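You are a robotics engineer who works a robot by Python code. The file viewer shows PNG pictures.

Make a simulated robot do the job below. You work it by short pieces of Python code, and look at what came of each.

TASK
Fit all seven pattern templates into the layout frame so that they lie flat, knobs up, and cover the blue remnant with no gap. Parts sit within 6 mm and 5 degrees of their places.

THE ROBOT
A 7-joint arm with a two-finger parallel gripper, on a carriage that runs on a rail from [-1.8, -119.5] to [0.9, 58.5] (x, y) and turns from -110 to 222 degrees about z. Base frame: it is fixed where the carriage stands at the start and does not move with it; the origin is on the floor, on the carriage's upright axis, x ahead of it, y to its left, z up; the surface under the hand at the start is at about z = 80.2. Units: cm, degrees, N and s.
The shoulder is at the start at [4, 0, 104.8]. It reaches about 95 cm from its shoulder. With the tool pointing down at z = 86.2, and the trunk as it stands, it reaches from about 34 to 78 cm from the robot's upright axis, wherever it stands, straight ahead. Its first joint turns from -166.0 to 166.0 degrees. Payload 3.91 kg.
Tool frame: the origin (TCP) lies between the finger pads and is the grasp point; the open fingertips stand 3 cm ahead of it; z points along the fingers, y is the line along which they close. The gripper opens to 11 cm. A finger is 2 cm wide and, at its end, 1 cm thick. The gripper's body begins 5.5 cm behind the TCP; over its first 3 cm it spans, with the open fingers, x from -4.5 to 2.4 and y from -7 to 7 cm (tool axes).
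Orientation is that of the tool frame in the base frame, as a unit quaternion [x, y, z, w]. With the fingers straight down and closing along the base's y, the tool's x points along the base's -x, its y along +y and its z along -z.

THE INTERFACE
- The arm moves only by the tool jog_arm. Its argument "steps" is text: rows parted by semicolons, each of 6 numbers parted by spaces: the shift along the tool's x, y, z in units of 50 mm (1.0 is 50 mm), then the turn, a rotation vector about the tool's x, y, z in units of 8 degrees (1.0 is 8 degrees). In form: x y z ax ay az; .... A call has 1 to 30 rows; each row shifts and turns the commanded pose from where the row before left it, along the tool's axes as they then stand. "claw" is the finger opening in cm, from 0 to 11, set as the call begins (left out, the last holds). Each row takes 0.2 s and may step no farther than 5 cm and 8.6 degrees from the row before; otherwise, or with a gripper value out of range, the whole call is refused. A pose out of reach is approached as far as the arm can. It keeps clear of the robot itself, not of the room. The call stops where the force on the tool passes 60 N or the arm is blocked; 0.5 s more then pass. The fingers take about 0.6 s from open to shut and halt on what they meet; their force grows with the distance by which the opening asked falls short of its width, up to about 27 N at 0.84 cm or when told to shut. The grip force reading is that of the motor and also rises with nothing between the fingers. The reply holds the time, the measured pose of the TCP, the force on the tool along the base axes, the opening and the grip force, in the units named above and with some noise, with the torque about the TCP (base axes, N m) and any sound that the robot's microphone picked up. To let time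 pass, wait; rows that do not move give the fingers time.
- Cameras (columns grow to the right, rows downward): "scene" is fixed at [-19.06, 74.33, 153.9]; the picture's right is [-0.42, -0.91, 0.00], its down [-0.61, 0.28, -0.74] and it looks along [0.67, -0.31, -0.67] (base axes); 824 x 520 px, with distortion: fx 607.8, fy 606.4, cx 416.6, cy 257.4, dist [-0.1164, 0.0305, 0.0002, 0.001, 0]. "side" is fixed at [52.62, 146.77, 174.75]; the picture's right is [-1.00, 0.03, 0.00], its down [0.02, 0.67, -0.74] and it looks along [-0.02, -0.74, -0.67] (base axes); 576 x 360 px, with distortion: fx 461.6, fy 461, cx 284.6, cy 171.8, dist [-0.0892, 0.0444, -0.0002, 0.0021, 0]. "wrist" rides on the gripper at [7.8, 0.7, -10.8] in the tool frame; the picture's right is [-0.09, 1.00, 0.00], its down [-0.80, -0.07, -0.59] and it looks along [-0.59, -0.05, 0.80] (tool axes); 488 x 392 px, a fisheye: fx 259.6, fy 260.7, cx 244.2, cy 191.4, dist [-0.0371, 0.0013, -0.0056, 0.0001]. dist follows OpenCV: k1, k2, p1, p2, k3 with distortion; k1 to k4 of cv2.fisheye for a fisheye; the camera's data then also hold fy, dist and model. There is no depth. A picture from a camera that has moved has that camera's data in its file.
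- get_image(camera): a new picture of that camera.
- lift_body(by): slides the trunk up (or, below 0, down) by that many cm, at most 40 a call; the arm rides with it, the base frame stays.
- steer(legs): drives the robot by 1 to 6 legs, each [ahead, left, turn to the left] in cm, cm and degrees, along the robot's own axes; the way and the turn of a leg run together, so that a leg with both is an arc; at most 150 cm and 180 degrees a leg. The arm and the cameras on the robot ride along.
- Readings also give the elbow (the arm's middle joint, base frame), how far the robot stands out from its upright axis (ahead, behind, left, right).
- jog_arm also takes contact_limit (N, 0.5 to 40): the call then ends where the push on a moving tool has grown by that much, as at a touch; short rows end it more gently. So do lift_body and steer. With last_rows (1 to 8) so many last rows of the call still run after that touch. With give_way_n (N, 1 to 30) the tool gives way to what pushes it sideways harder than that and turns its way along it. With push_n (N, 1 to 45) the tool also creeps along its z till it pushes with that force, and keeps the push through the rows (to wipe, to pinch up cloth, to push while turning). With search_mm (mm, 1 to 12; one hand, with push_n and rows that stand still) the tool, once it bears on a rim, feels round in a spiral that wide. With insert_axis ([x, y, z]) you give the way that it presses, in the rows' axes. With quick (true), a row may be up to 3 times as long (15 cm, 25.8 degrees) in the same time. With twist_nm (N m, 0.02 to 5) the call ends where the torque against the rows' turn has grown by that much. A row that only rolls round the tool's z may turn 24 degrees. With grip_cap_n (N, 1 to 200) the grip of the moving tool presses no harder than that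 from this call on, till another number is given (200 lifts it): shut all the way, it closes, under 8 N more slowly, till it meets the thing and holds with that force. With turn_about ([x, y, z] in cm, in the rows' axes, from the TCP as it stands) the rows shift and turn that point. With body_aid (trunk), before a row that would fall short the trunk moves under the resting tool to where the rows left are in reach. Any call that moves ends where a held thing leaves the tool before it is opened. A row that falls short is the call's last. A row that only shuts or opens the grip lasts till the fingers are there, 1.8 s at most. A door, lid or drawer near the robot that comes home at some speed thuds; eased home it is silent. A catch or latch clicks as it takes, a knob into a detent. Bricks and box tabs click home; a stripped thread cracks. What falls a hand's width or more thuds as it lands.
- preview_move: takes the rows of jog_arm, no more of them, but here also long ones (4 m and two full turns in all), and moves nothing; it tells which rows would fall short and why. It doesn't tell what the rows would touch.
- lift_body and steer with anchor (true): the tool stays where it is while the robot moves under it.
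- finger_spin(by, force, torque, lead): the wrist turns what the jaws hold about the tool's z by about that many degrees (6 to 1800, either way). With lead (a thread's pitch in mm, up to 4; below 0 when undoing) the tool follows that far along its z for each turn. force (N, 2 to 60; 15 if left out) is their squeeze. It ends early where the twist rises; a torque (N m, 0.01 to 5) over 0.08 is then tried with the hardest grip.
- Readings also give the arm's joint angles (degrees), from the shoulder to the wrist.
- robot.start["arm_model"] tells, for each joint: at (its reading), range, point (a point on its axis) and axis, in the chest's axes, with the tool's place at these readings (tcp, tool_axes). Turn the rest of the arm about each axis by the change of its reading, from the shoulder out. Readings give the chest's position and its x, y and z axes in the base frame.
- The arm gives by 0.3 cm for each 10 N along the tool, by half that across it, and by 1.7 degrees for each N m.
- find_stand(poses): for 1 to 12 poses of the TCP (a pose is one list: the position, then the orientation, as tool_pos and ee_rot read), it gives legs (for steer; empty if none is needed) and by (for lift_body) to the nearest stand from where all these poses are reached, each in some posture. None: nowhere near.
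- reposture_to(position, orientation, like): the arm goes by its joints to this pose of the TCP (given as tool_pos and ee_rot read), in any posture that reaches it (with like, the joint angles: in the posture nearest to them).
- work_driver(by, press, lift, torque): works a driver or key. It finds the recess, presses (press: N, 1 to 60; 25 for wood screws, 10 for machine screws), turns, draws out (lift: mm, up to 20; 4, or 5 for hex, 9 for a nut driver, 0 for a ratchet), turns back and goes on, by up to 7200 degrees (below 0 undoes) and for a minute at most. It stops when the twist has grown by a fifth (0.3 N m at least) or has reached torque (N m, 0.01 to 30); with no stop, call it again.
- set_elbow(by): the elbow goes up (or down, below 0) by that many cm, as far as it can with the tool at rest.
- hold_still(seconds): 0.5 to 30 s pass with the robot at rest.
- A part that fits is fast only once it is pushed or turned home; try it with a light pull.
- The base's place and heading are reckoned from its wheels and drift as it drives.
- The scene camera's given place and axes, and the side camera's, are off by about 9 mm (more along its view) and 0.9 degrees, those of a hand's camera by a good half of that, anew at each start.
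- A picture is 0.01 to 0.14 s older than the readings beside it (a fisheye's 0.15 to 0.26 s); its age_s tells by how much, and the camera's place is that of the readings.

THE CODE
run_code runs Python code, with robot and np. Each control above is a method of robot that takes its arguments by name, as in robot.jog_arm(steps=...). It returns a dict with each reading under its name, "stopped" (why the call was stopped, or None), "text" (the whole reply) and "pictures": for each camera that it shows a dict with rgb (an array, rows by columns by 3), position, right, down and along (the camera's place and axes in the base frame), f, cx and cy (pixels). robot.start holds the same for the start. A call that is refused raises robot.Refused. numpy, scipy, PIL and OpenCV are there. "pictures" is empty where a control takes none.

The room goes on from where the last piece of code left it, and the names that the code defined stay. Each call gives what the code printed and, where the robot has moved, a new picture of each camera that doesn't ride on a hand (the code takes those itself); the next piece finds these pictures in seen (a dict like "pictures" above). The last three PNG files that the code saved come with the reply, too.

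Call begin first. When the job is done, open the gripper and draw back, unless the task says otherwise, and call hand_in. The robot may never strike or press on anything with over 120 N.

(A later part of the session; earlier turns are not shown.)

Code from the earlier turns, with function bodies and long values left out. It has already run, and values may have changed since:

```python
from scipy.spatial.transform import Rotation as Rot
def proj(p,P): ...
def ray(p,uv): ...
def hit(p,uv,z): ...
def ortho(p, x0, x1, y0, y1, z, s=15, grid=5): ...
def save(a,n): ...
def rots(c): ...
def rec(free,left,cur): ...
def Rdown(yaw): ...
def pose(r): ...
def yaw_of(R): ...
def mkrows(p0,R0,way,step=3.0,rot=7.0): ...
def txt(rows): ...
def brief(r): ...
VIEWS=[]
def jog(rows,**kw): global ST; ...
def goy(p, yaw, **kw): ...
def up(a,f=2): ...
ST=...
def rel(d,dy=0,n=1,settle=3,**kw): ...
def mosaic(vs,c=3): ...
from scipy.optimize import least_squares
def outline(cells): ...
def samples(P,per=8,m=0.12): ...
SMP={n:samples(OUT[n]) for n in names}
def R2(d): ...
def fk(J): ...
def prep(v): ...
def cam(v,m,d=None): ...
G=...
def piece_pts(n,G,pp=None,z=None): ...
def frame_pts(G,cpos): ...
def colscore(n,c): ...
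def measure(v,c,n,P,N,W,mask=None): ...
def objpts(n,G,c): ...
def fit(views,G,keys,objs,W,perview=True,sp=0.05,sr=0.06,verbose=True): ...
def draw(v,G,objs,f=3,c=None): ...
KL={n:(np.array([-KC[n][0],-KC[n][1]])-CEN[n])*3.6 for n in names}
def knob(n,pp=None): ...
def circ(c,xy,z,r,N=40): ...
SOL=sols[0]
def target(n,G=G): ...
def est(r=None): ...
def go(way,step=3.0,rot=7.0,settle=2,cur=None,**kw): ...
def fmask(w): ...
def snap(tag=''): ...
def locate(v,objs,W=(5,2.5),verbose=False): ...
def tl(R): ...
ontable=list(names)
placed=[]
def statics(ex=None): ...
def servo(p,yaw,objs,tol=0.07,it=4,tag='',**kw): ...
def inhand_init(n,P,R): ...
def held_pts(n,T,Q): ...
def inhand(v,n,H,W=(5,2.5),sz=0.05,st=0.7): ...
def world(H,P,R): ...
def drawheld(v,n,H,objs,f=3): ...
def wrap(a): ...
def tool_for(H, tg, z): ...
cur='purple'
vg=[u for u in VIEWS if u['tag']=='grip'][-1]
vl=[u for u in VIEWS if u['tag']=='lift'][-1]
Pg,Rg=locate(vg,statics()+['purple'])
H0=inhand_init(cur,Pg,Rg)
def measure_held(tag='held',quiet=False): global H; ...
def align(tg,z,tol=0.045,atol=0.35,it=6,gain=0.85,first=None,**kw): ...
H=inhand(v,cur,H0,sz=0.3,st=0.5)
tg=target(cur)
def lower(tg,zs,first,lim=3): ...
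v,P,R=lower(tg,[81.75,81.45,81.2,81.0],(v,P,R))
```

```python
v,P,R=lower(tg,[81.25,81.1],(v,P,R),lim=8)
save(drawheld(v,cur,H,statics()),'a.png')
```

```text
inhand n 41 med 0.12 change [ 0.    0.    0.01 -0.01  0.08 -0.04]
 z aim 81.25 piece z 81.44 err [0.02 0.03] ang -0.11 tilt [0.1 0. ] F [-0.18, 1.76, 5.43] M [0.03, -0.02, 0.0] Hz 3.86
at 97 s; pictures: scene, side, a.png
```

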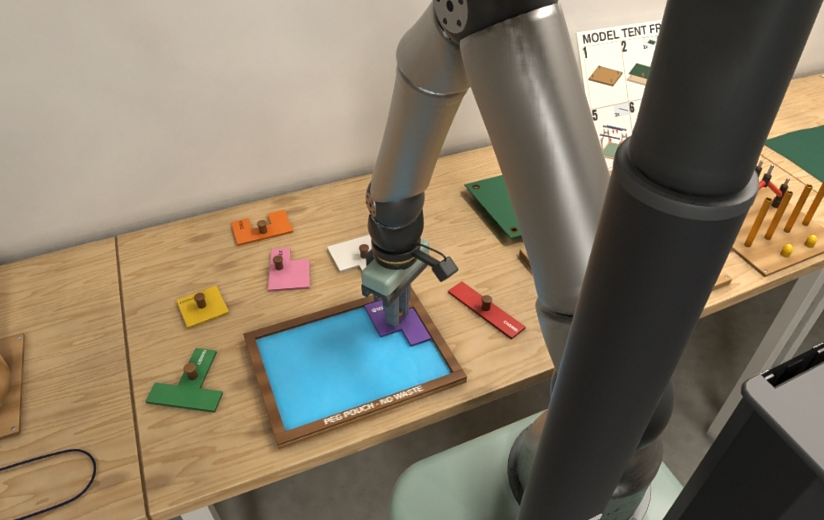

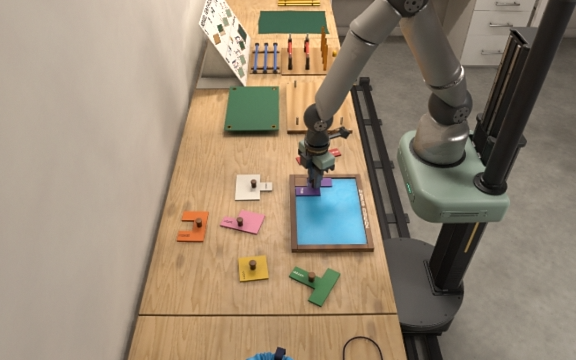

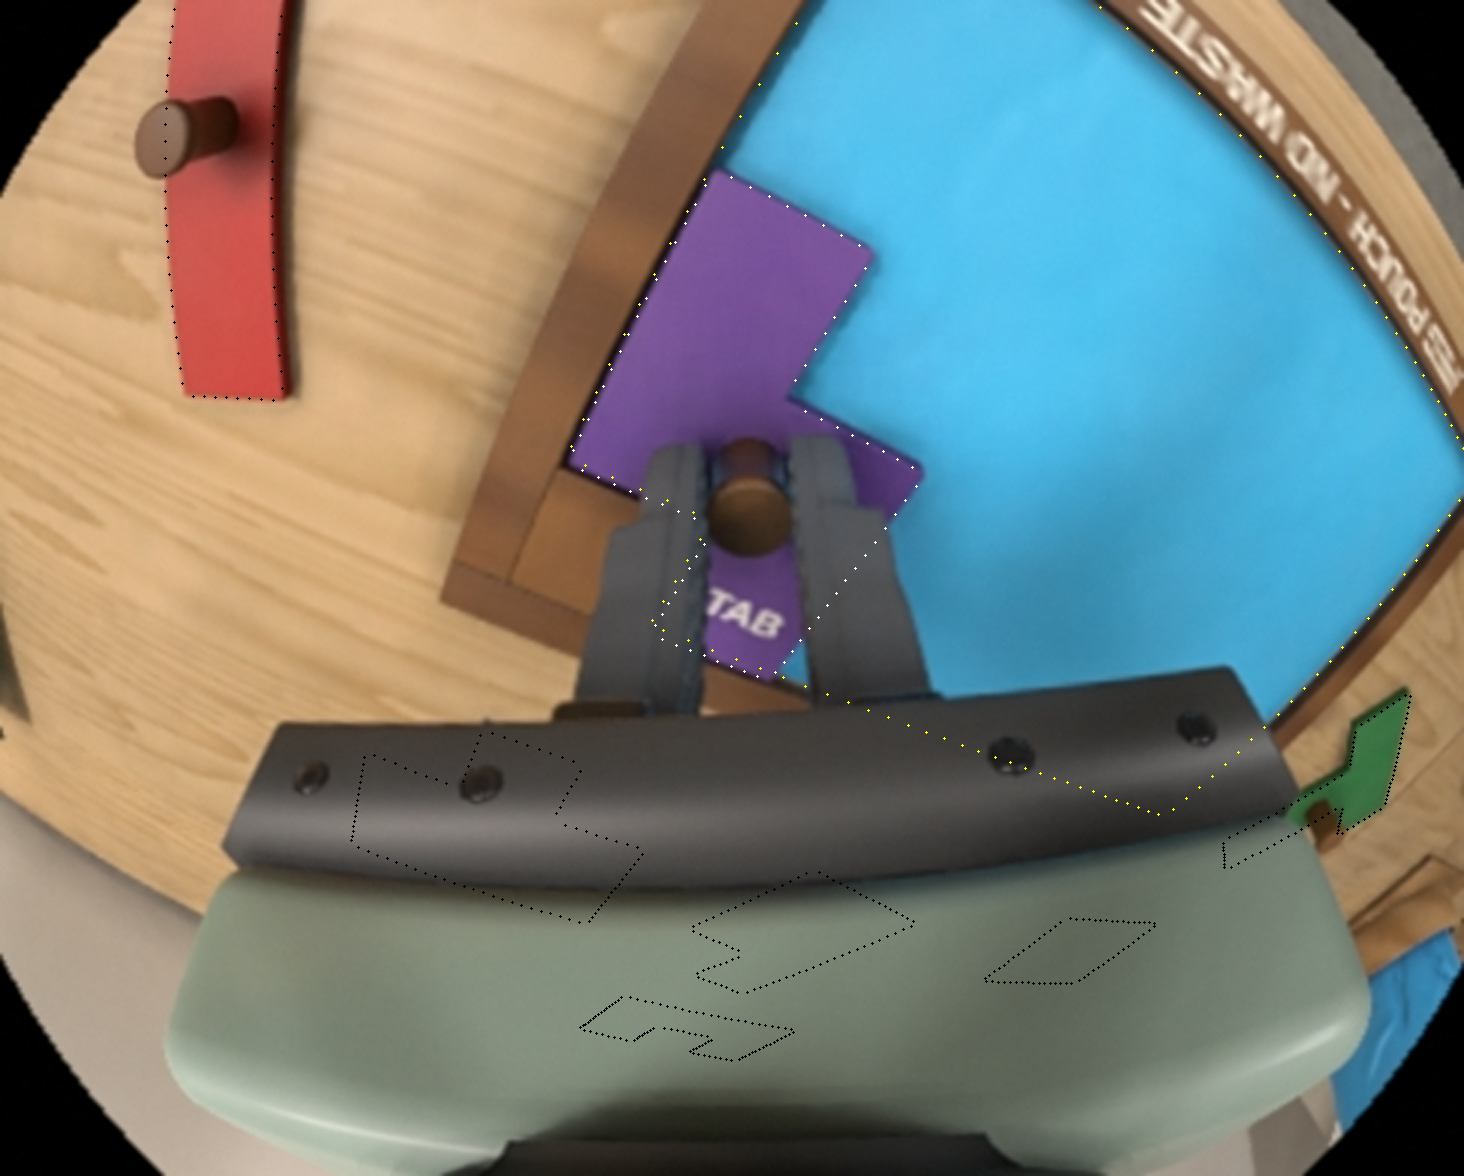

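```python
G['zp']=81.43
def piece_pts(n,G,pp=None,z=None):
    pp=G[n] if pp is None else pp
    p,ns,ids=SMP[n]; Rm=R2(pp[2]); xy=(p*G['C']-ns*G['g'])@Rm.T+pp[:2]
    if z is None: z=G['zp'] if n in placed else G['zt']
    return np.c_[xy,np.full(len(xy),z)],np.c_[ns@Rm.T,np.zeros(len(xy))]
def statics(ex=None): return [n for n in ontable+placed if n!=ex]+['frame']
def release(P,R):
    pw,th,ti=world(H,P,R); G[cur]=np.r_[pw[:2],th]; placed.append(cur)
    jog([[0,0,-0.02,0,0,0]]+[[0]*6]*1)
    jog([[0]*6]*3,claw=2.1); jog([[0]*6]*2,claw=3.6)
    p,R_=est(); go([(p+[0,0,4],R_)],step=1); print(brief(ST))
def report():
    for n in placed:
        t=target(n); print('  ',n,'off',(G[n][:2]-t[:2]).round(2),'ang %.2f'%wrap(G[n][2]-t[2]))
release(P,R)
v1=snap('chk'); goy((46,52,90),-30); v2=snap('chk'); goy((44,52,90),70); v3=snap('chk')
for w in(4,2.5): fit([v1,v2,v3],G,[cur,'zp'],statics(),w,sp=.08,sr=.08)
print(G['zp']); report()
save(np.hstack([ortho(cam(u,G['m']),32,51,43,57,81.42,s=36,grid=0) for u in(v1,v2,v3)]),'a.png')
```

```text
pos [41.55 49.84 89.21] yaw 31.9 tilt(0.03,-0.11) F [0.7, -0.1, -0.6] w 3.61 gf 0.1 stop None J [-19.0, 20.1, -8.4, 130.5, 5.6, 29.7, -26.3]
n 758 med 0.133 rms 0.533
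n 765 med 0.137 rms 0.545
81.44765152611154
   purple off [ 0.02 -0.04] ang 0.13
at 108 s; pictures: scene, side, a.png
```

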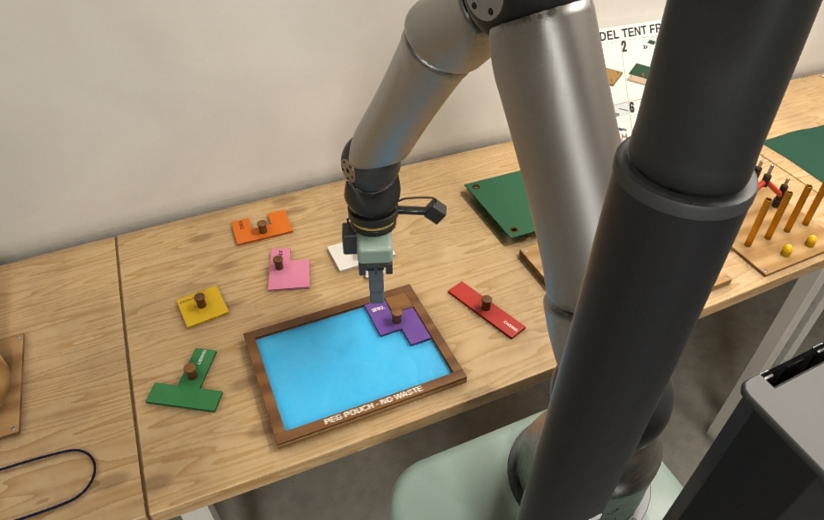

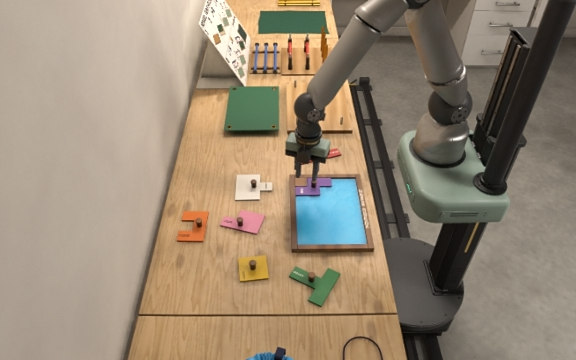

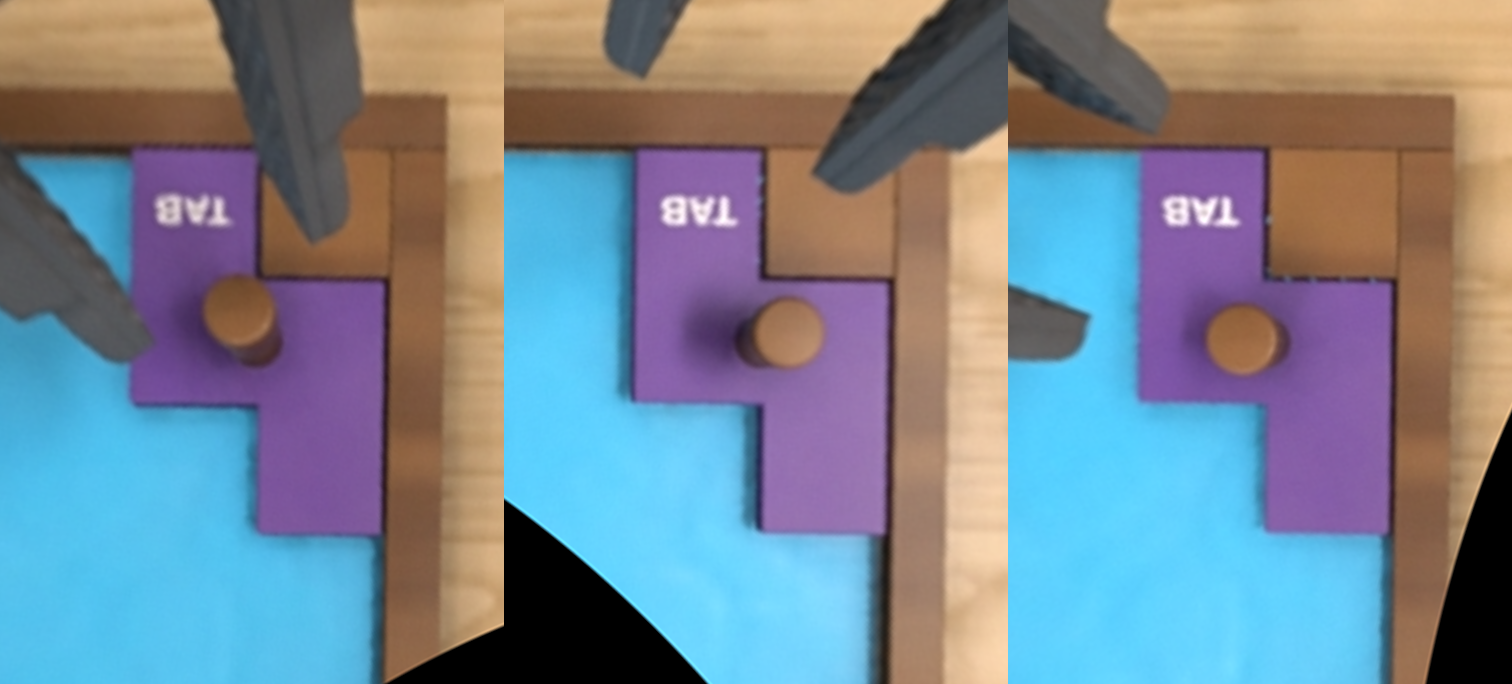

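```python
def path_ok(way):
    p0,R0=est(); return robot.preview_move(steps=txt(mkrows(p0,R0,way,step=100,rot=60)))['text']
def plan(n,ypick):
    k=knob(n); t=target(n); kt=knob(n,t); yp=ypick+wrap(t[2]-G[n][2]) if n!='white' else ypick+np.sign(-ypick)*abs(wrap(t[2]-G[n][2]))
    y0=yaw_of(est()[1])
    way=[((*k,90),Rdown((y0+ypick)/2)),((*k,90),Rdown(ypick)),((*k,84),Rdown(ypick)),((*k,90),Rdown(ypick)),((*((k+kt)/2),90),Rdown((ypick+yp)/2)),((*kt,90),Rdown(yp)),((*kt,84.6),Rdown(yp))]
    print(n,ypick,round(yp,1),path_ok(way))
plan('white',-90); plan('white',90)
def pick(n,yaw,zg=84.0):
    global cur,H
    cur=n; k=knob(n); p,_=est()
    if p[2]<89.3: go([((p[0],p[1],90),est()[1])])
    goy((k[0],k[1],90),yaw,claw=4.2)
    if ST['stopped']: return
    v=snap('hover'); P,R=locate(v,statics())
    go([((k[0],k[1],84.8),Rdown(yaw))],cur=(P,R),step=1,contact_limit=6)
    if ST['stopped']: return
    v,P,R=servo((k[0],k[1],zg),yaw,statics(),tol=.09,contact_limit=6)
    if ST['stopped']: return
    jog([[0]*6]*3,claw=2.2); jog([[0]*6]*6,claw=0); print(brief(ST))
    v=snap('grip'); P,R=locate(v,statics()); H=inhand(v,n,inhand_init(n,P,R)); ontable.remove(n)
    go([((P[0],P[1],90),Rdown(yaw))],cur=(P,R),step=1.0); v=snap('lift'); H=inhand(v,n,H,sz=.4,st=2); print(brief(ST))
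    save(drawheld(v,n,H,statics(),2),'a.png')
```

```text
white -90 88.8 every row is in reach
white 90 -88.8 every row is in reach
at 108 s; pictures: scene, side
```

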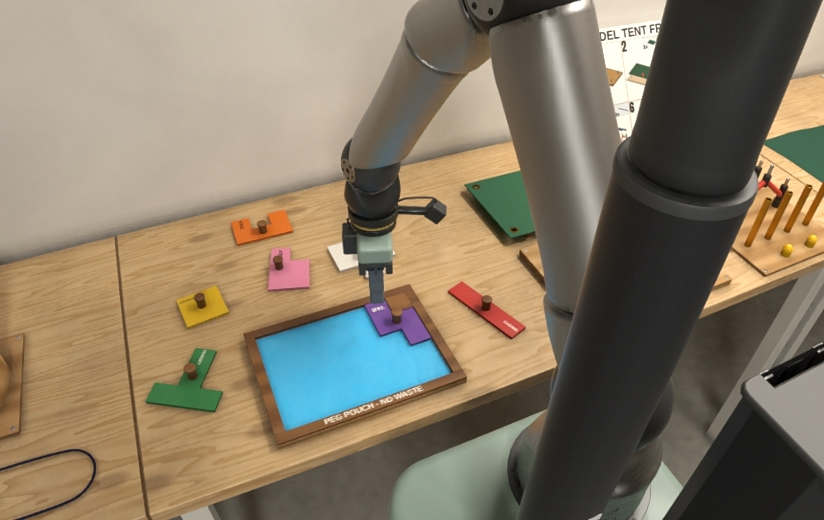

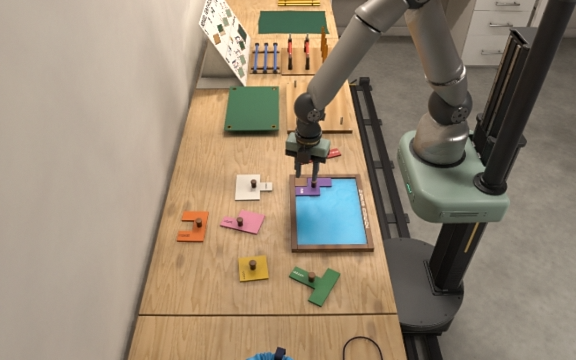

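```python
pick('white',-90)
```

```text
servo err [-0.21 -0.04 -0.69] [ 0.06  0.07 -0.15] d [-0.04 -0.06 -0.03]
 servo err [ 0.06  0.01 -0.06] [-0.11 -0.23  0.19] d [-0.1   0.01 -0.  ]
pos [59.05 48.61 83.98] yaw -90.2 tilt(-0.16,0.16) F [-1.2, -0.2, -0.6] w 1.62 gf 27.2 stop None J [-29.9, 48.1, -32.5, 97.1, 34.4, 45.3, 70.6]
  inhand n 66 med 0.08 change [ 0.    0.   -0.01  0.11  0.04 -0.05]
  inhand n 64 med 0.14 change [-0.02 -0.01  0.01  0.01  0.07 -0.05]
pos [58.95 48.72 89.94] yaw -90.2 tilt(0.40,-0.08) F [0.0, -1.2, 0.3] w 1.62 gf 26.9 stop None J [-33.1, 42.7, -36.9, 97.0, 31.5, 50.9, 72.7]
at 125 s; pictures: scene, side, a.png
```

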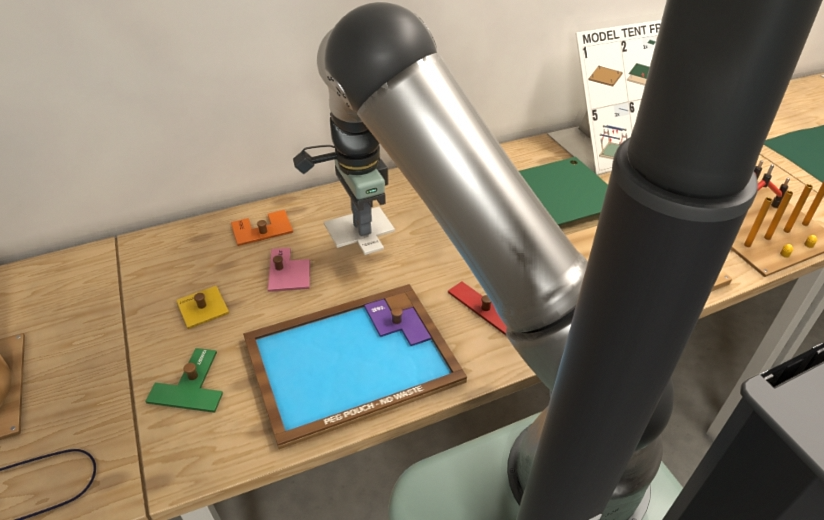

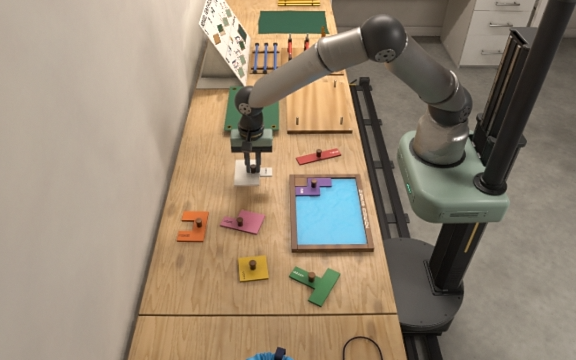

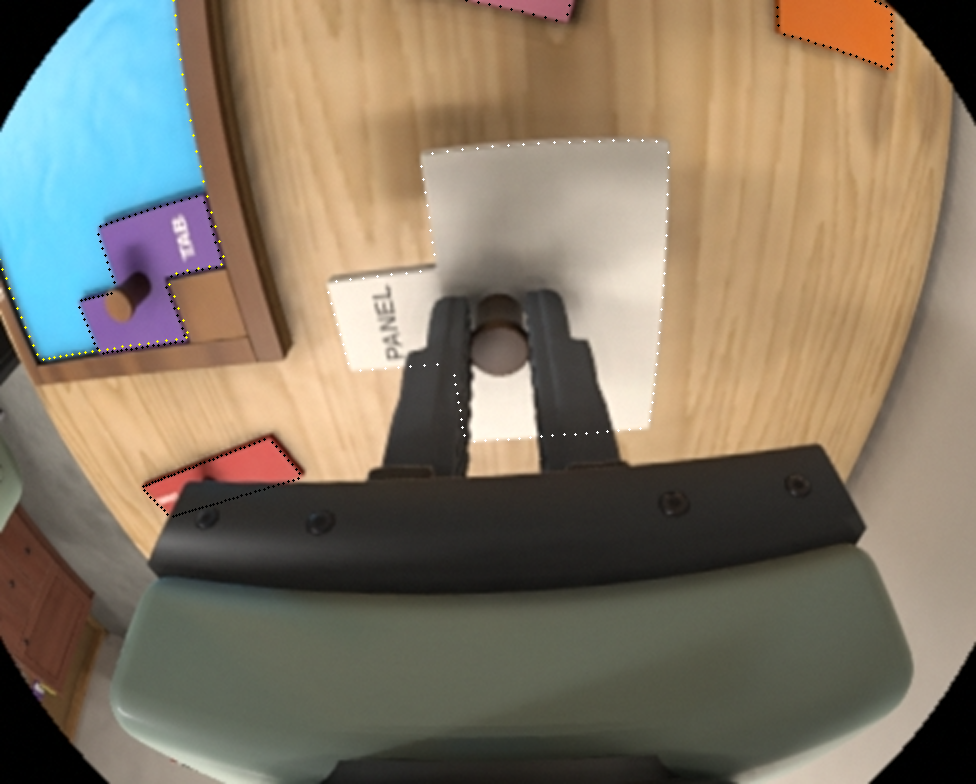

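```python
def bias(n,b=0.03):
    t=target(n).copy(); cs=SOL[n][1]; d=np.zeros(2)
    if any(r==0 for r,c in cs): d[0]+=b
    if any(r==4 for r,c in cs): d[0]-=b
    if any(c==0 for r,c in cs): d[1]+=b
    if any(c==6 for r,c in cs): d[1]-=b
    t[:2]+=d; return t
def carry(tg):
    global H
    p,yaw=tool_for(H,tg,83.0); print('tool goal',p.round(2),round(yaw,1))
    goy((p[0],p[1],90),yaw,rot=6)
    if ST['stopped']: return None
    v,P,R=measure_held(); p,yaw=tool_for(H,tg,83.0)
    go([(p,Rdown(yaw))],cur=(P,R),step=1,contact_limit=6); print(brief(ST))
    if ST['stopped']: return None
    v,P,R=align(tg,82.15,contact_limit=5)
    save(drawheld(v,cur,H,statics()),'a.png'); return v,P,R
tg=bias(cur); st=carry(tg)
```

```text
tool goal [34.26 51.76 86.53] 88.5
  inhand n 66 med 0.17 change [ 0.12  0.02 -0.05 -0.17 -0.25  0.18]
pos [34.5  51.92 86.57] yaw 88.5 tilt(-0.24,-0.08) F [-0.1, -0.6, -0.8] w 1.62 gf 26.9 stop None J [-15.0, 18.5, 2.7, 141.8, -2.3, 19.9, -69.6]
  inhand n 66 med 0.17 change [-0.03  0.01 -0.03  0.13 -0.   -0.18]
 align err [-0.27 -0.08 -0.95] ang -0.05 tilt [ 0.4 -0.3] F [0.02, -0.02, 0.01] Hz 3.46
  inhand n 66 med 0.16 change [ 0.01  0.01  0.01  0.19 -0.03 -0.07]
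 align err [-0.05  0.05  0.11] ang -0.15 tilt [-0.4 -0.2] F [0.09, 0.0, -0.59] Hz 3.47
  inhand n 66 med 0.2 change [ 0.    0.   -0.01  0.09  0.04 -0.03]
 align err [ 0.07  0.02 -0.06] ang -0.14 tilt [ 0.  -0.3] F [-0.05, -0.36, -0.85] Hz 3.46
  inhand n 66 med 0.19 change [-0.    0.    0.01  0.02  0.04  0.01]
 align err [0.06 0.02 0.08] ang -0.18 tilt [ 0.  -0.3] F [-0.35, 0.06, -0.36] Hz 3.47
  inhand n 66 med 0.2 change [ 0.01  0.   -0.    0.1  -0.04  0.02]
 align err [-0.05  0.06  0.02] ang -0.15 tilt [-0.1 -0.3] F [0.0, -0.03, -0.13] Hz 3.46
  inhand n 66 med 0.19 change [-0.01 -0.   -0.   -0.02  0.03  0.02]
 align err [0.07 0.01 0.  ] ang 0.41 tilt [-0.5 -0. ] F [-0.18, -0.12, -0.66] Hz 3.46
  inhand n 65 med 0.22 change [ 0.   -0.    0.    0.01  0.04 -0.01]
 align err [ 0.07  0.02 -0.09] ang -0.11 tilt [-0.1 -0.2] F [0.26, 0.12, -0.58] Hz 3.46
at 143 s; pictures: scene, side, a.png
```

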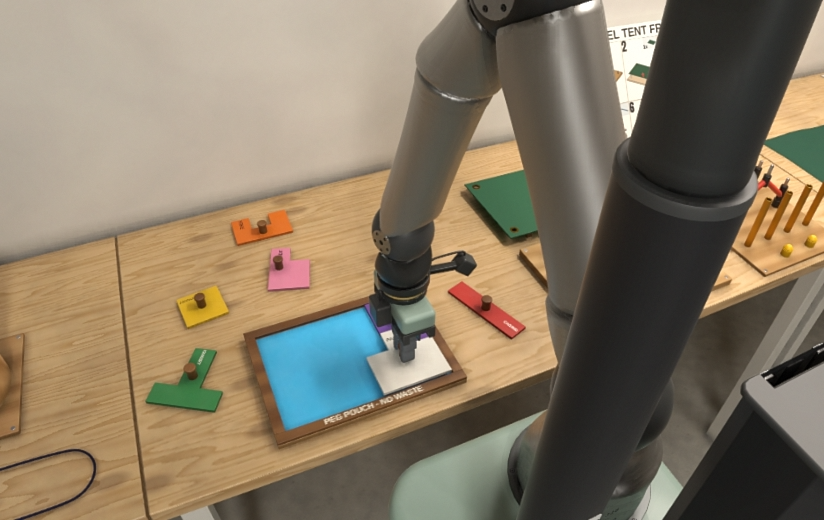

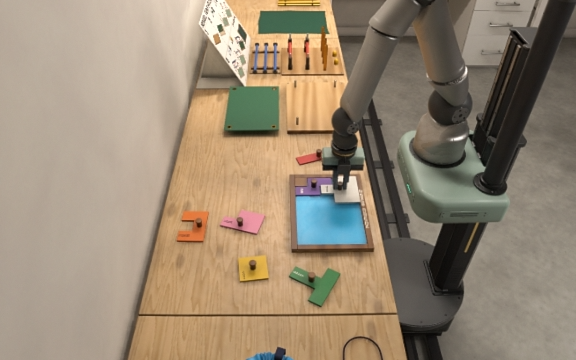

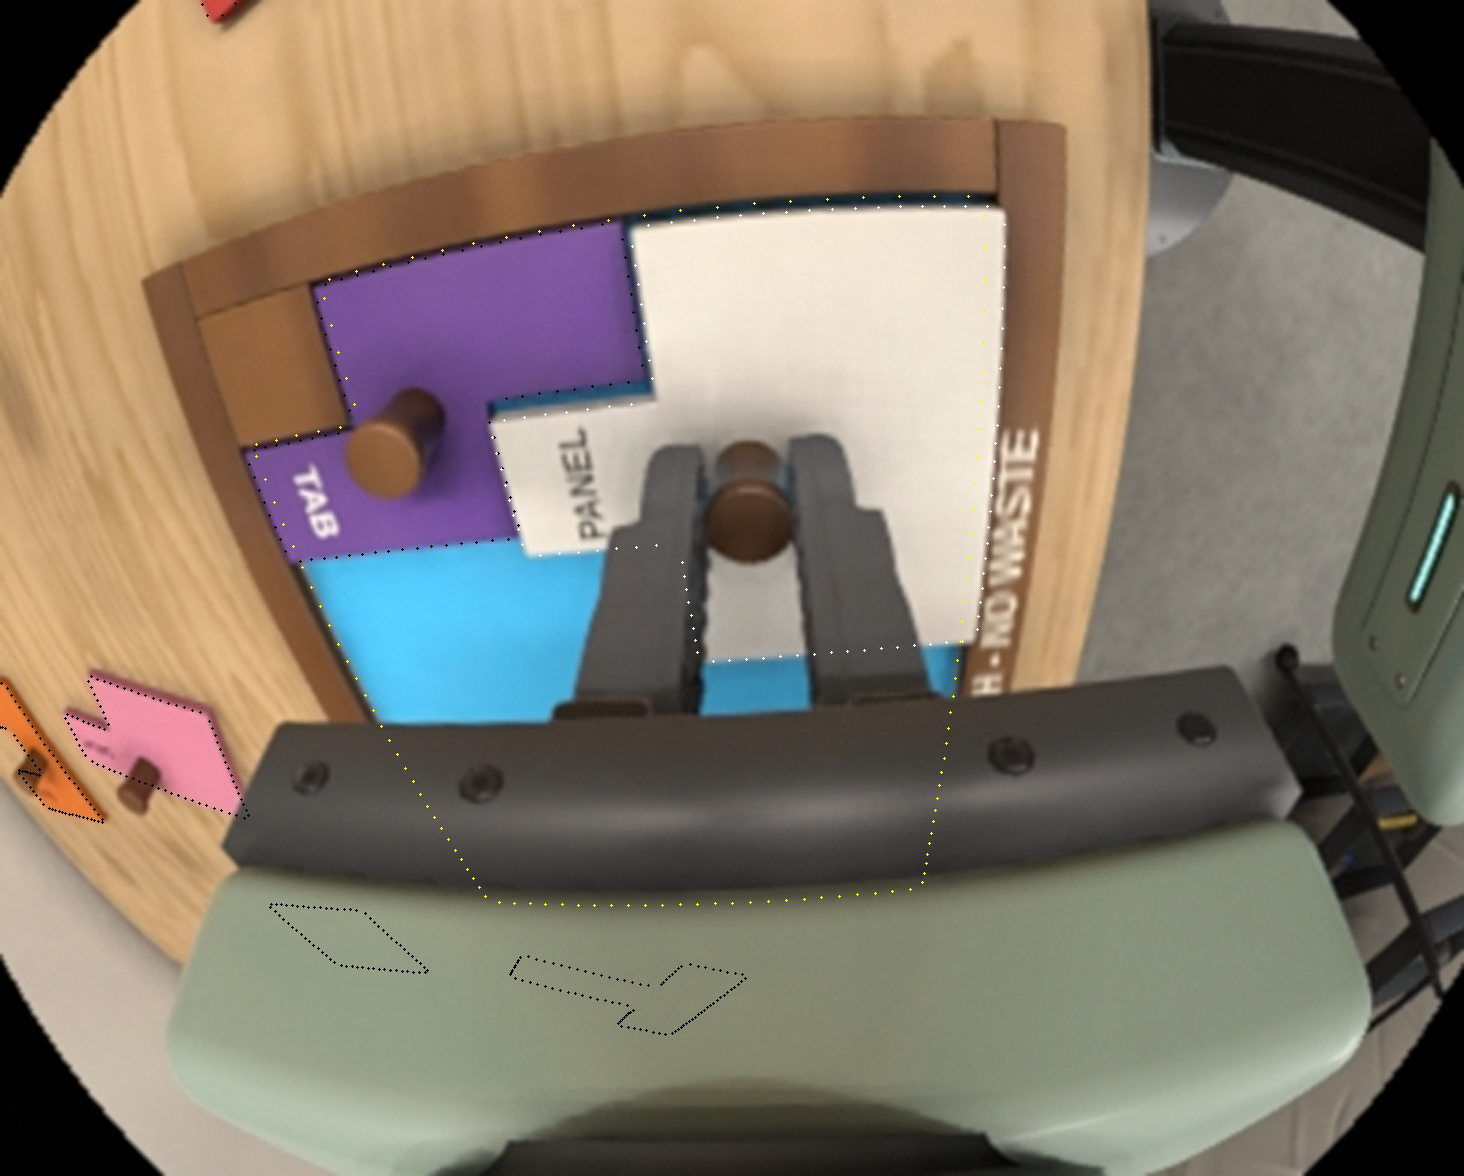

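```python
def inhand(v,n,H,W=(5,2.5),sz=0.05,st=0.7,wside=0.25,quiet=False):
    T,Q=H
    c=cam(dict(v,P=np.zeros(3),R=Rot.identity()),G['m'],np.zeros(6))
    x=np.zeros(6)
    f=lambda x:(T+x[:3],Rot.from_rotvec(np.radians(x[3:]))*Q)
    for w in W:
        P,N=held_pts(n,*f(x)); idx,me,nn=measure(v,c,n,P,N,w,v['mask'])
        wt=np.where(((c['position']-P[idx])*N[idx]).sum(1)>0.7,wside,1.)
        def res(x,raw=False):
            r=((proj(c,held_pts(n,*f(x))[0][idx])-me)*nn).sum(1)
            if raw: return r
            return np.r_[wt*np.sign(r)*np.sqrt(2*(np.sqrt(1+(r/.3)**2)-1))*.3,x/np.array([1,1,sz,st,st,10])]
        x=least_squares(res,x).x
    r=res(x,True)
    if not quiet: print('  inhand n',len(idx),int((wt==1).sum()),'med',np.median(abs(r[wt==1])).round(2),'change',x.round(2))
    return f(x)
vg=[u for u in VIEWS if u['tag']=='grip'][-1]; vl=[u for u in VIEWS if u['tag']=='lift'][-1]
Pg=vg['P']+vg['d'][:3]; Rg=Rot.from_rotvec(np.radians(vg['d'][3:]))*vg['R']; H0=inhand_init(cur,Pg,Rg)
v,P,R=st
for u in (vg,vl,v):
    for ws in (0.01,0.25): Hh=inhand(u,cur,H0,sz=.2,st=.5,wside=ws)
print(H0[0],H[0],Hh[0]); pw,th,ti=world(Hh,P,R); print(tg[:2]-pw[:2],wrap(tg[2]-th))
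save(np.hstack([up(u['rgb'][50:230,200:350],5) for u in (vl,v)]),'a.png')
```

```text
inhand n 66 43 med 0.08 change [-0.02 -0.   -0.01 -0.05  0.05  0.05]
  inhand n 66 43 med 0.06 change [-0.01 -0.   -0.02 -0.03  0.02  0.04]
  inhand n 64 43 med 0.09 change [-0.03 -0.01 -0.01 -0.06  0.04  0.01]
  inhand n 64 43 med 0.09 change [-0.02 -0.01 -0.01 -0.05  0.04  0.  ]
  inhand n 64 41 med 0.07 change [ 0.02  0.02 -0.06 -0.06  0.09  0.02]
  inhand n 65 42 med 0.11 change [ 0.04  0.02 -0.06 -0.02  0.02  0.  ]
[0.00547403 1.04192043 3.53244264] [0.08453851 1.0727365  3.46327575] [0.04197953 1.0576538  3.47216555]
[ 0.05723875 -0.02696858] 0.04330831841556915
at 143 s; pictures: a.png
```

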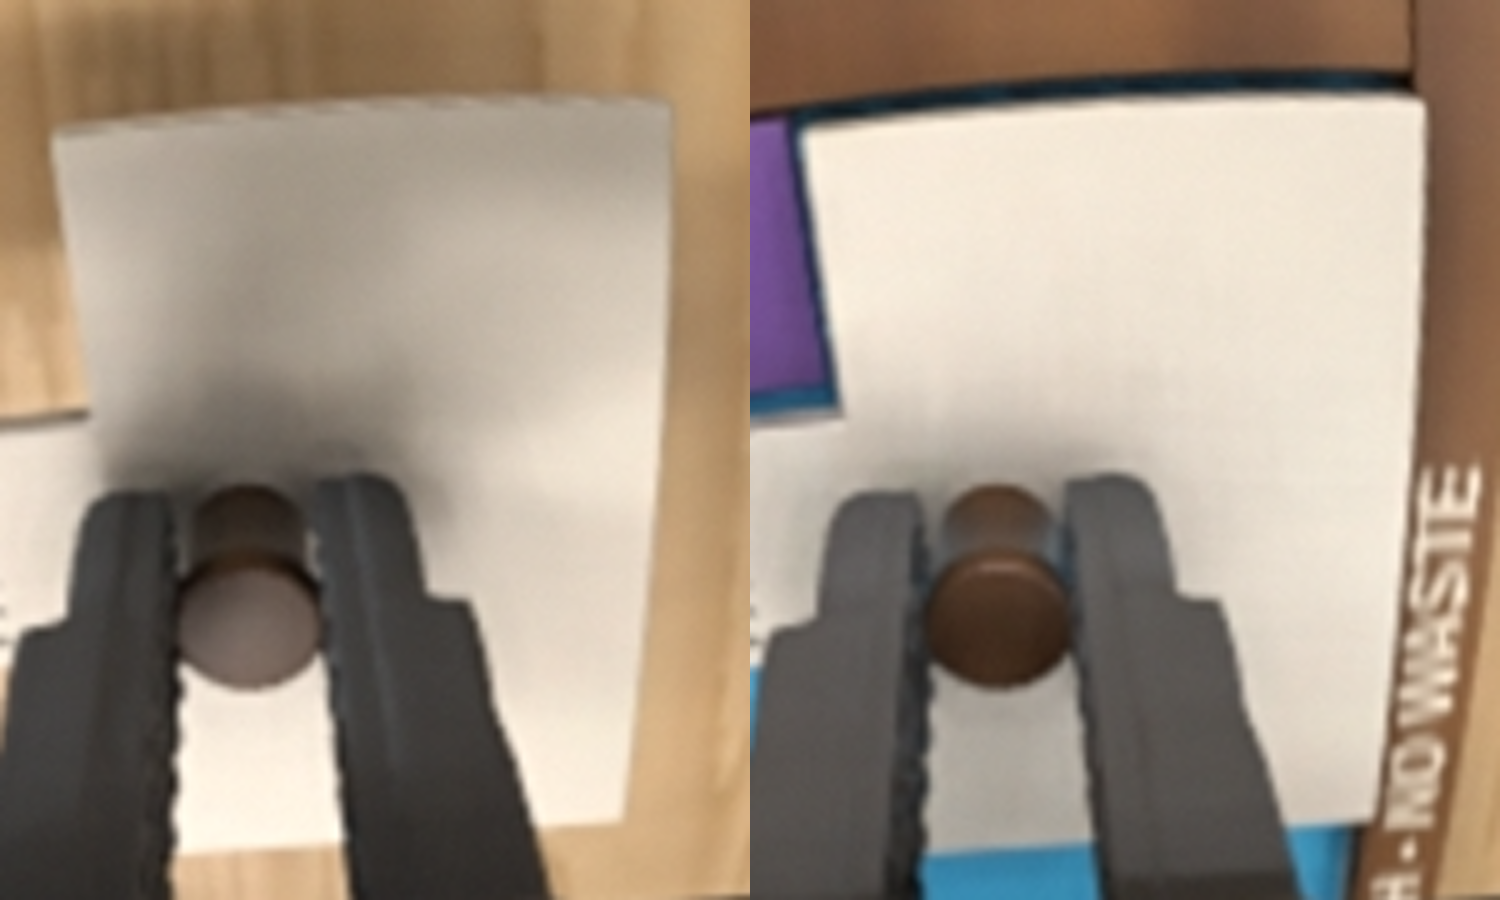

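```python
HREF=inhand(vl,cur,H0,sz=.2,st=.5)
def measure_held(tag='held'):
    global H
    v=snap(tag); P,R=locate(v,statics(),W=(4,2.5)); H=inhand(v,cur,HREF,sz=0.08,st=0.7,wside=0.12,quiet=True)
    return v,P,R
def lower(tg,zs,first,lim=6):
    v,P,R=first
    for z in zs:
        p,yaw=tool_for(H,tg,z)
        p[:2]=P[:2]+0.6*(p[:2]-P[:2])
        go([(p,Rdown(yaw))],cur=(P,R),step=0.15,contact_limit=lim); s=ST['stopped']
        v,P,R=measure_held(); pw,th,ti=world(H,P,R)
        print(' z aim',z,'piece z %.2f'%pw[2],'err',(tg[:2]-pw[:2]).round(2),'ang %.2f'%wrap(tg[2]-th),'tilt',ti.round(1),'F',ST['mean force'],'M',ST['moment'],'Hz %.2f'%H[0][2])
        if s or ST['mean force'][2]>1.5: break
    save(drawheld(v,cur,H,statics()),'a.png')
    return v,P,R
st=measure_held()
st=lower(tg,[82.0,81.65,81.3,81.25],st)
```

```text
inhand n 64 43 med 0.09 change [-0.02 -0.01 -0.01 -0.05  0.04  0.  ]
 z aim 82.0 piece z 81.99 err [-0.1  -0.09] ang 0.08 tilt [ 0.3 -0.1] F [0.02, 0.01, -0.22] M [0.01, -0.03, 0.01] Hz 3.49
 z aim 81.65 piece z 81.71 err [0.07 0.04] ang 0.06 tilt [ 0.2 -0.1] F [0.17, 0.07, 0.05] M [0.02, -0.01, -0.04] Hz 3.48
STOP stopped in row 3: the force on the tool changed by as much as was asked; the commanded pose now lies on the row's line, as far along as the tool got
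 z aim 81.3 piece z 81.52 err [-0.07  0.05] ang -0.09 tilt [0.3 0. ] F [-0.03, 0.26, -0.18] M [0.0, -0.05, -0.01] Hz 3.47
at 148 s; pictures: scene, side, a.png
```

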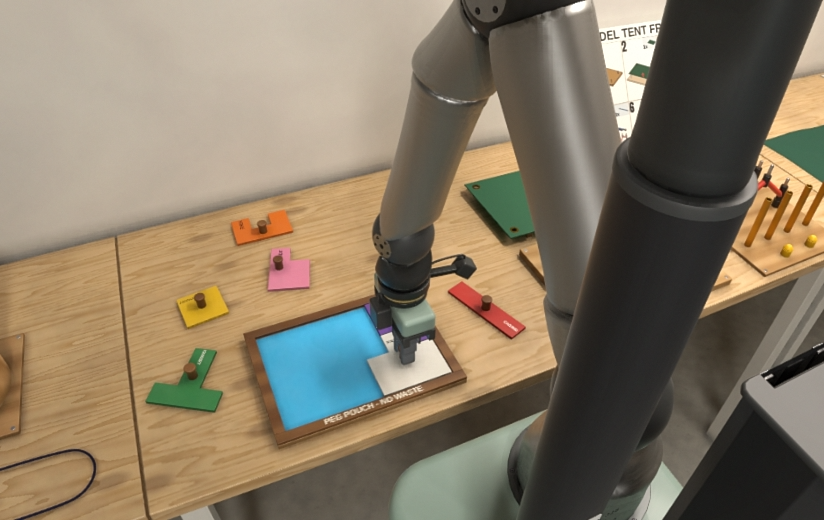

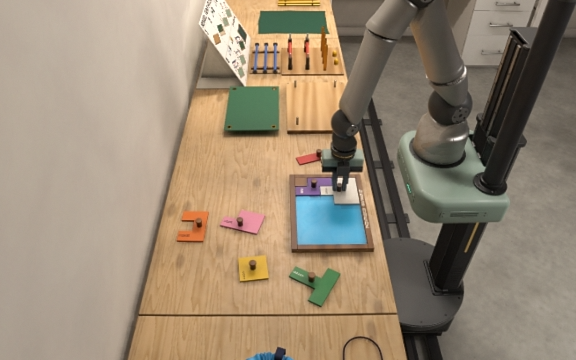

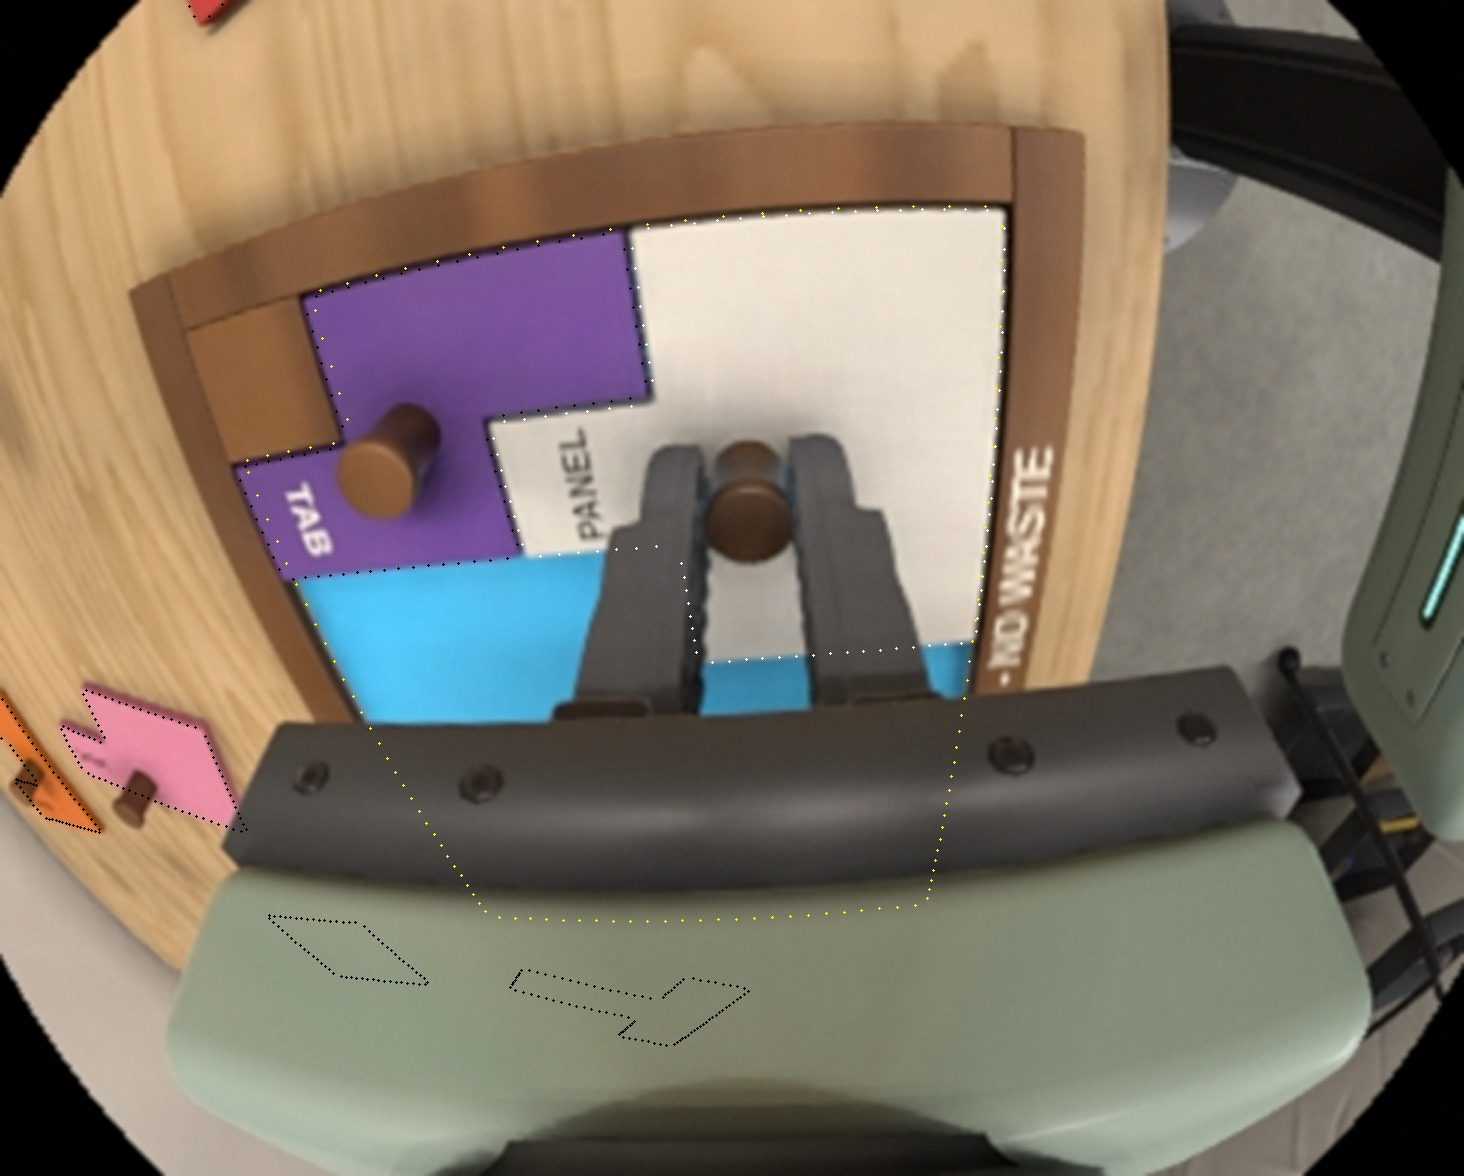

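```python
def check(extra=()):
    vs=[snap('chk')]
    for p,y in extra: goy(p,y); vs.append(snap('chk'))
    for w in(4,2.5): fit(vs,G,list(placed),statics(),w,sp=.08,sr=.08)
    report(); return vs
release(*st[1:])
vs=check([((42,56,91),0)])
save(ortho(cam(vs[-1],G['m']),26,51,43,75,81.42,s=36,grid=0),'a.png')
plan('pink',-18); plan('pink',72); plan('orange',-92); plan('green',-121); plan('red',-72); plan('red',18); plan('yellow',6)
```

```text
pos [34.13 51.69 89.07] yaw 88.5 tilt(0.24,-0.08) F [0.5, -0.3, 0.2] w 3.62 gf 0.1 stop None J [-14.6, 13.5, 3.2, 142.3, -2.4, 23.9, -69.3]
n 577 med 0.118 rms 0.623
n 573 med 0.122 rms 0.526
   purple off [-0.08 -0.03] ang 0.11
   white off [ 0.07 -0.06] ang 0.02
pink -18 -90.8 every row is in reach
pink 72 -0.8 every row is in reach
orange -92 -0.5 every row is in reach
green -121 -0.5 every row is in reach
red -72 -1.0 every row is in reach
red 18 89.0 every row is in reach
yellow 6 -1.0 every row is in reach
at 156 s; pictures: scene, side, a.png
```

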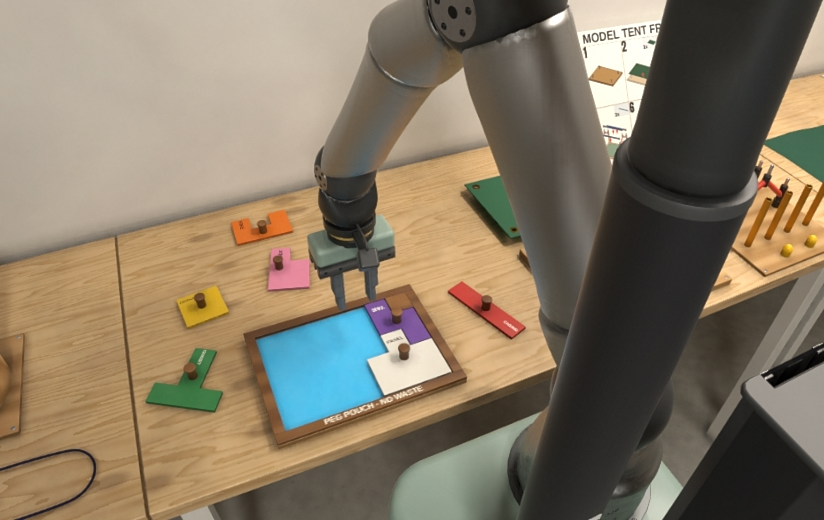

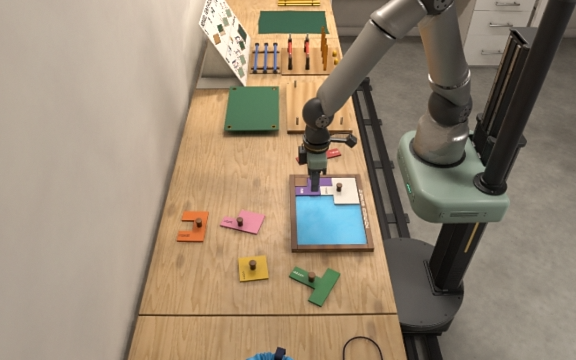

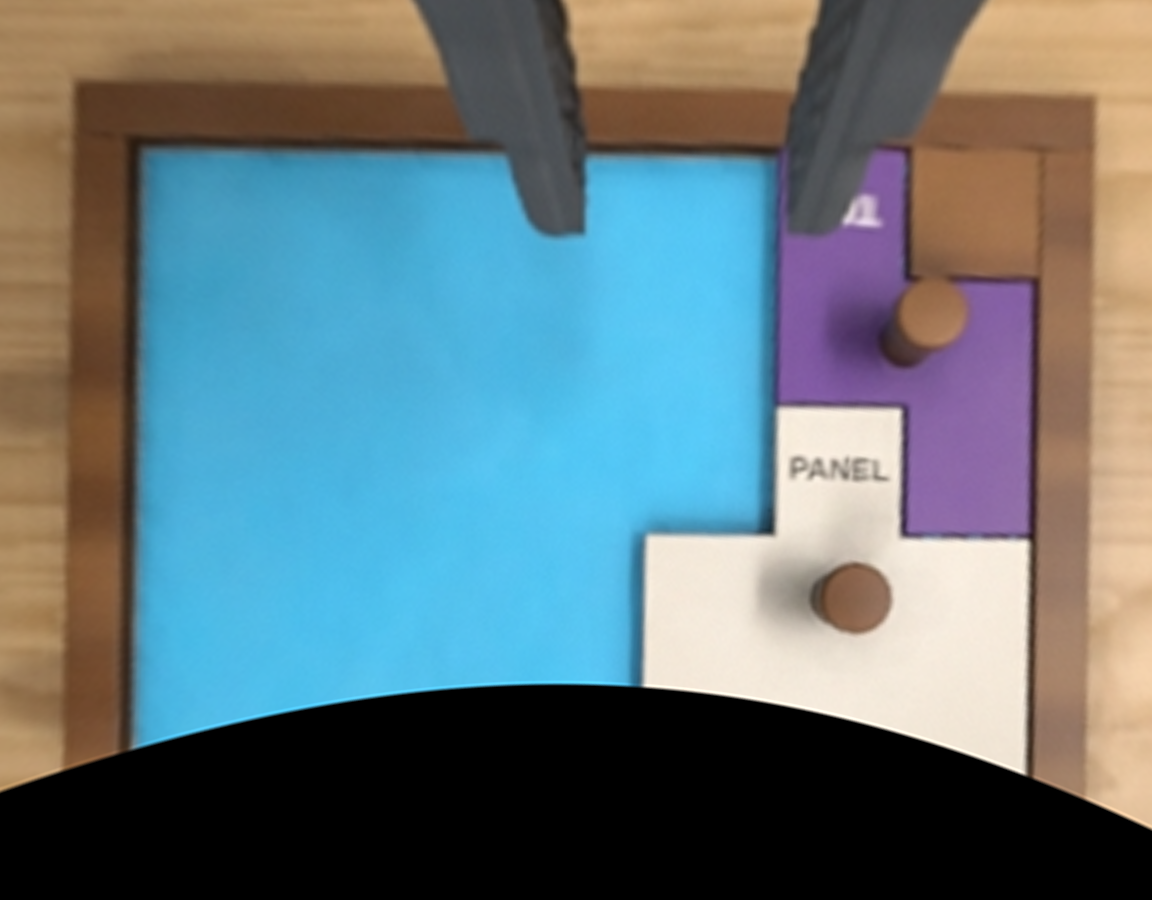

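```python
RS=samples(np.array([[-2.5,-3.5],[2.5,-3.5],[2.5,3.5],[-2.5,3.5]]),per=6,m=-0.3)
G['W']=1.6; G['zr']=81.42
_col=colscore
def colscore(n,c):
    if n=='rim':
        r,g,b=c[...,0],c[...,1],c[...,2]; return (r>1.36*g)&(r<195)&(g>1.1*b)
    return _col(n,c)
FAR=np.array([0,0,1e4])
def cellof(xy):
    q=(xy-G['frame'][:2])@R2(G['frame'][2])/3.6; return np.round(2-q[:,0]).astype(int),np.round(3-q[:,1]).astype(int)
BR={'white':6,'yellow':5,'pink':4,'orange':3,'red':2,'green':1,'purple':0}
def objpts(n,G,c):
    if n=='frame': return frame_pts(G,c['position'])
    if n=='rim':
        p,ns,_=RS; Rm=R2(G['frame'][2]); xy=(p*G['C']+ns*G['W'])@Rm.T+G['frame'][:2]
        return np.c_[xy,np.full(len(xy),G['zr'])],np.c_[ns@Rm.T,np.zeros(len(xy))]
    return piece_pts(n,G)
_meas=measure
HOLD=None
def measure(v,c,n,P,N,W,mask=None):
    idx,me,nn=_meas(v,c,n,P,N,W,mask)
    if len(idx)==0 or P[:,2].mean()<50: return idx,me,nn
    keep=np.ones(len(idx),bool)
    if n=='rim': keep=((c['position']-P[idx])*N[idx]).sum(1)<0.3
    elif n in placed:
        r,cc=cellof(P[idx,:2]+N[idx,:2]*1.0)
        bad=set().union(*[SOL[m][1] for m in placed if BR[m]>BR[n]],SOL[HOLD][1] if HOLD else set())
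        keep=np.array([(a,b) not in bad for a,b in zip(r,cc)])
    return idx[keep],me[keep],nn[keep]
def statics(ex=None): return [n for n in ontable+placed if n!=ex]+['frame','rim']
for w in (4,2.5): obs,rs=fit(VIEWS[:20],G,['W','zr'],['rim'],w,perview=False)
print(G['W'],G['zr'])
for w in(4,2.5): fit(vs,G,list(placed),statics(),w,sp=.08,sr=.08)
report()
_pick=pick
def pick(n,yaw,zg=84.0):
    global HREF,HOLD
    HOLD=None; _pick(n,yaw,zg); HREF=H; HOLD=n
_rel=release
def release(P,R):
    global HOLD
    _rel(P,R); HOLD=None
pick('green',-121)
```

```text
n 654 med 0.16 rms 0.715
n 650 med 0.163 rms 0.553
1.6600801263975509 81.3168425486157
n 619 med 0.11 rms 0.58
n 620 med 0.108 rms 0.489
   purple off [-0.03 -0.03] ang 0.13
   white off [ 0.06 -0.06] ang 0.01
 servo err [ 0.04  0.19 -0.7 ] [0.37 0.03 0.19] d [-0.11  0.   -0.  ]
 servo err [ 0.01 -0.09 -0.09] [-0.08  0.26 -0.33] d [-0.11  0.01  0.01]
 servo err [-0.02 -0.08 -0.  ] [-0.32 -0.23  0.2 ] d [-0.07 -0.01 -0.01]
pos [44.36 81.93 84.04] yaw -121.2 tilt(-0.17,0.30) F [0.1, 0.3, -0.3] w 1.61 gf 26.6 stop None J [-69.9, 50.4, -35.9, 94.9, 38.3, 47.6, 137.7]
  inhand n 51 20 med 0.09 change [ 0.01 -0.    0.    0.07 -0.02  0.12]
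  inhand n 48 24 med 0.05 change [-0.03  0.01  0.01  0.29 -0.1   0.01]
pos [44.38 81.86 89.9 ] yaw -121.2 tilt(0.11,-0.20) F [0.1, -0.4, -0.6] w 1.61 gf 26.6 stop None J [-72.4, 45.3, -39.5, 94.2, 33.9, 53.3, 140.8]
at 172 s; pictures: scene, side, a.png
```

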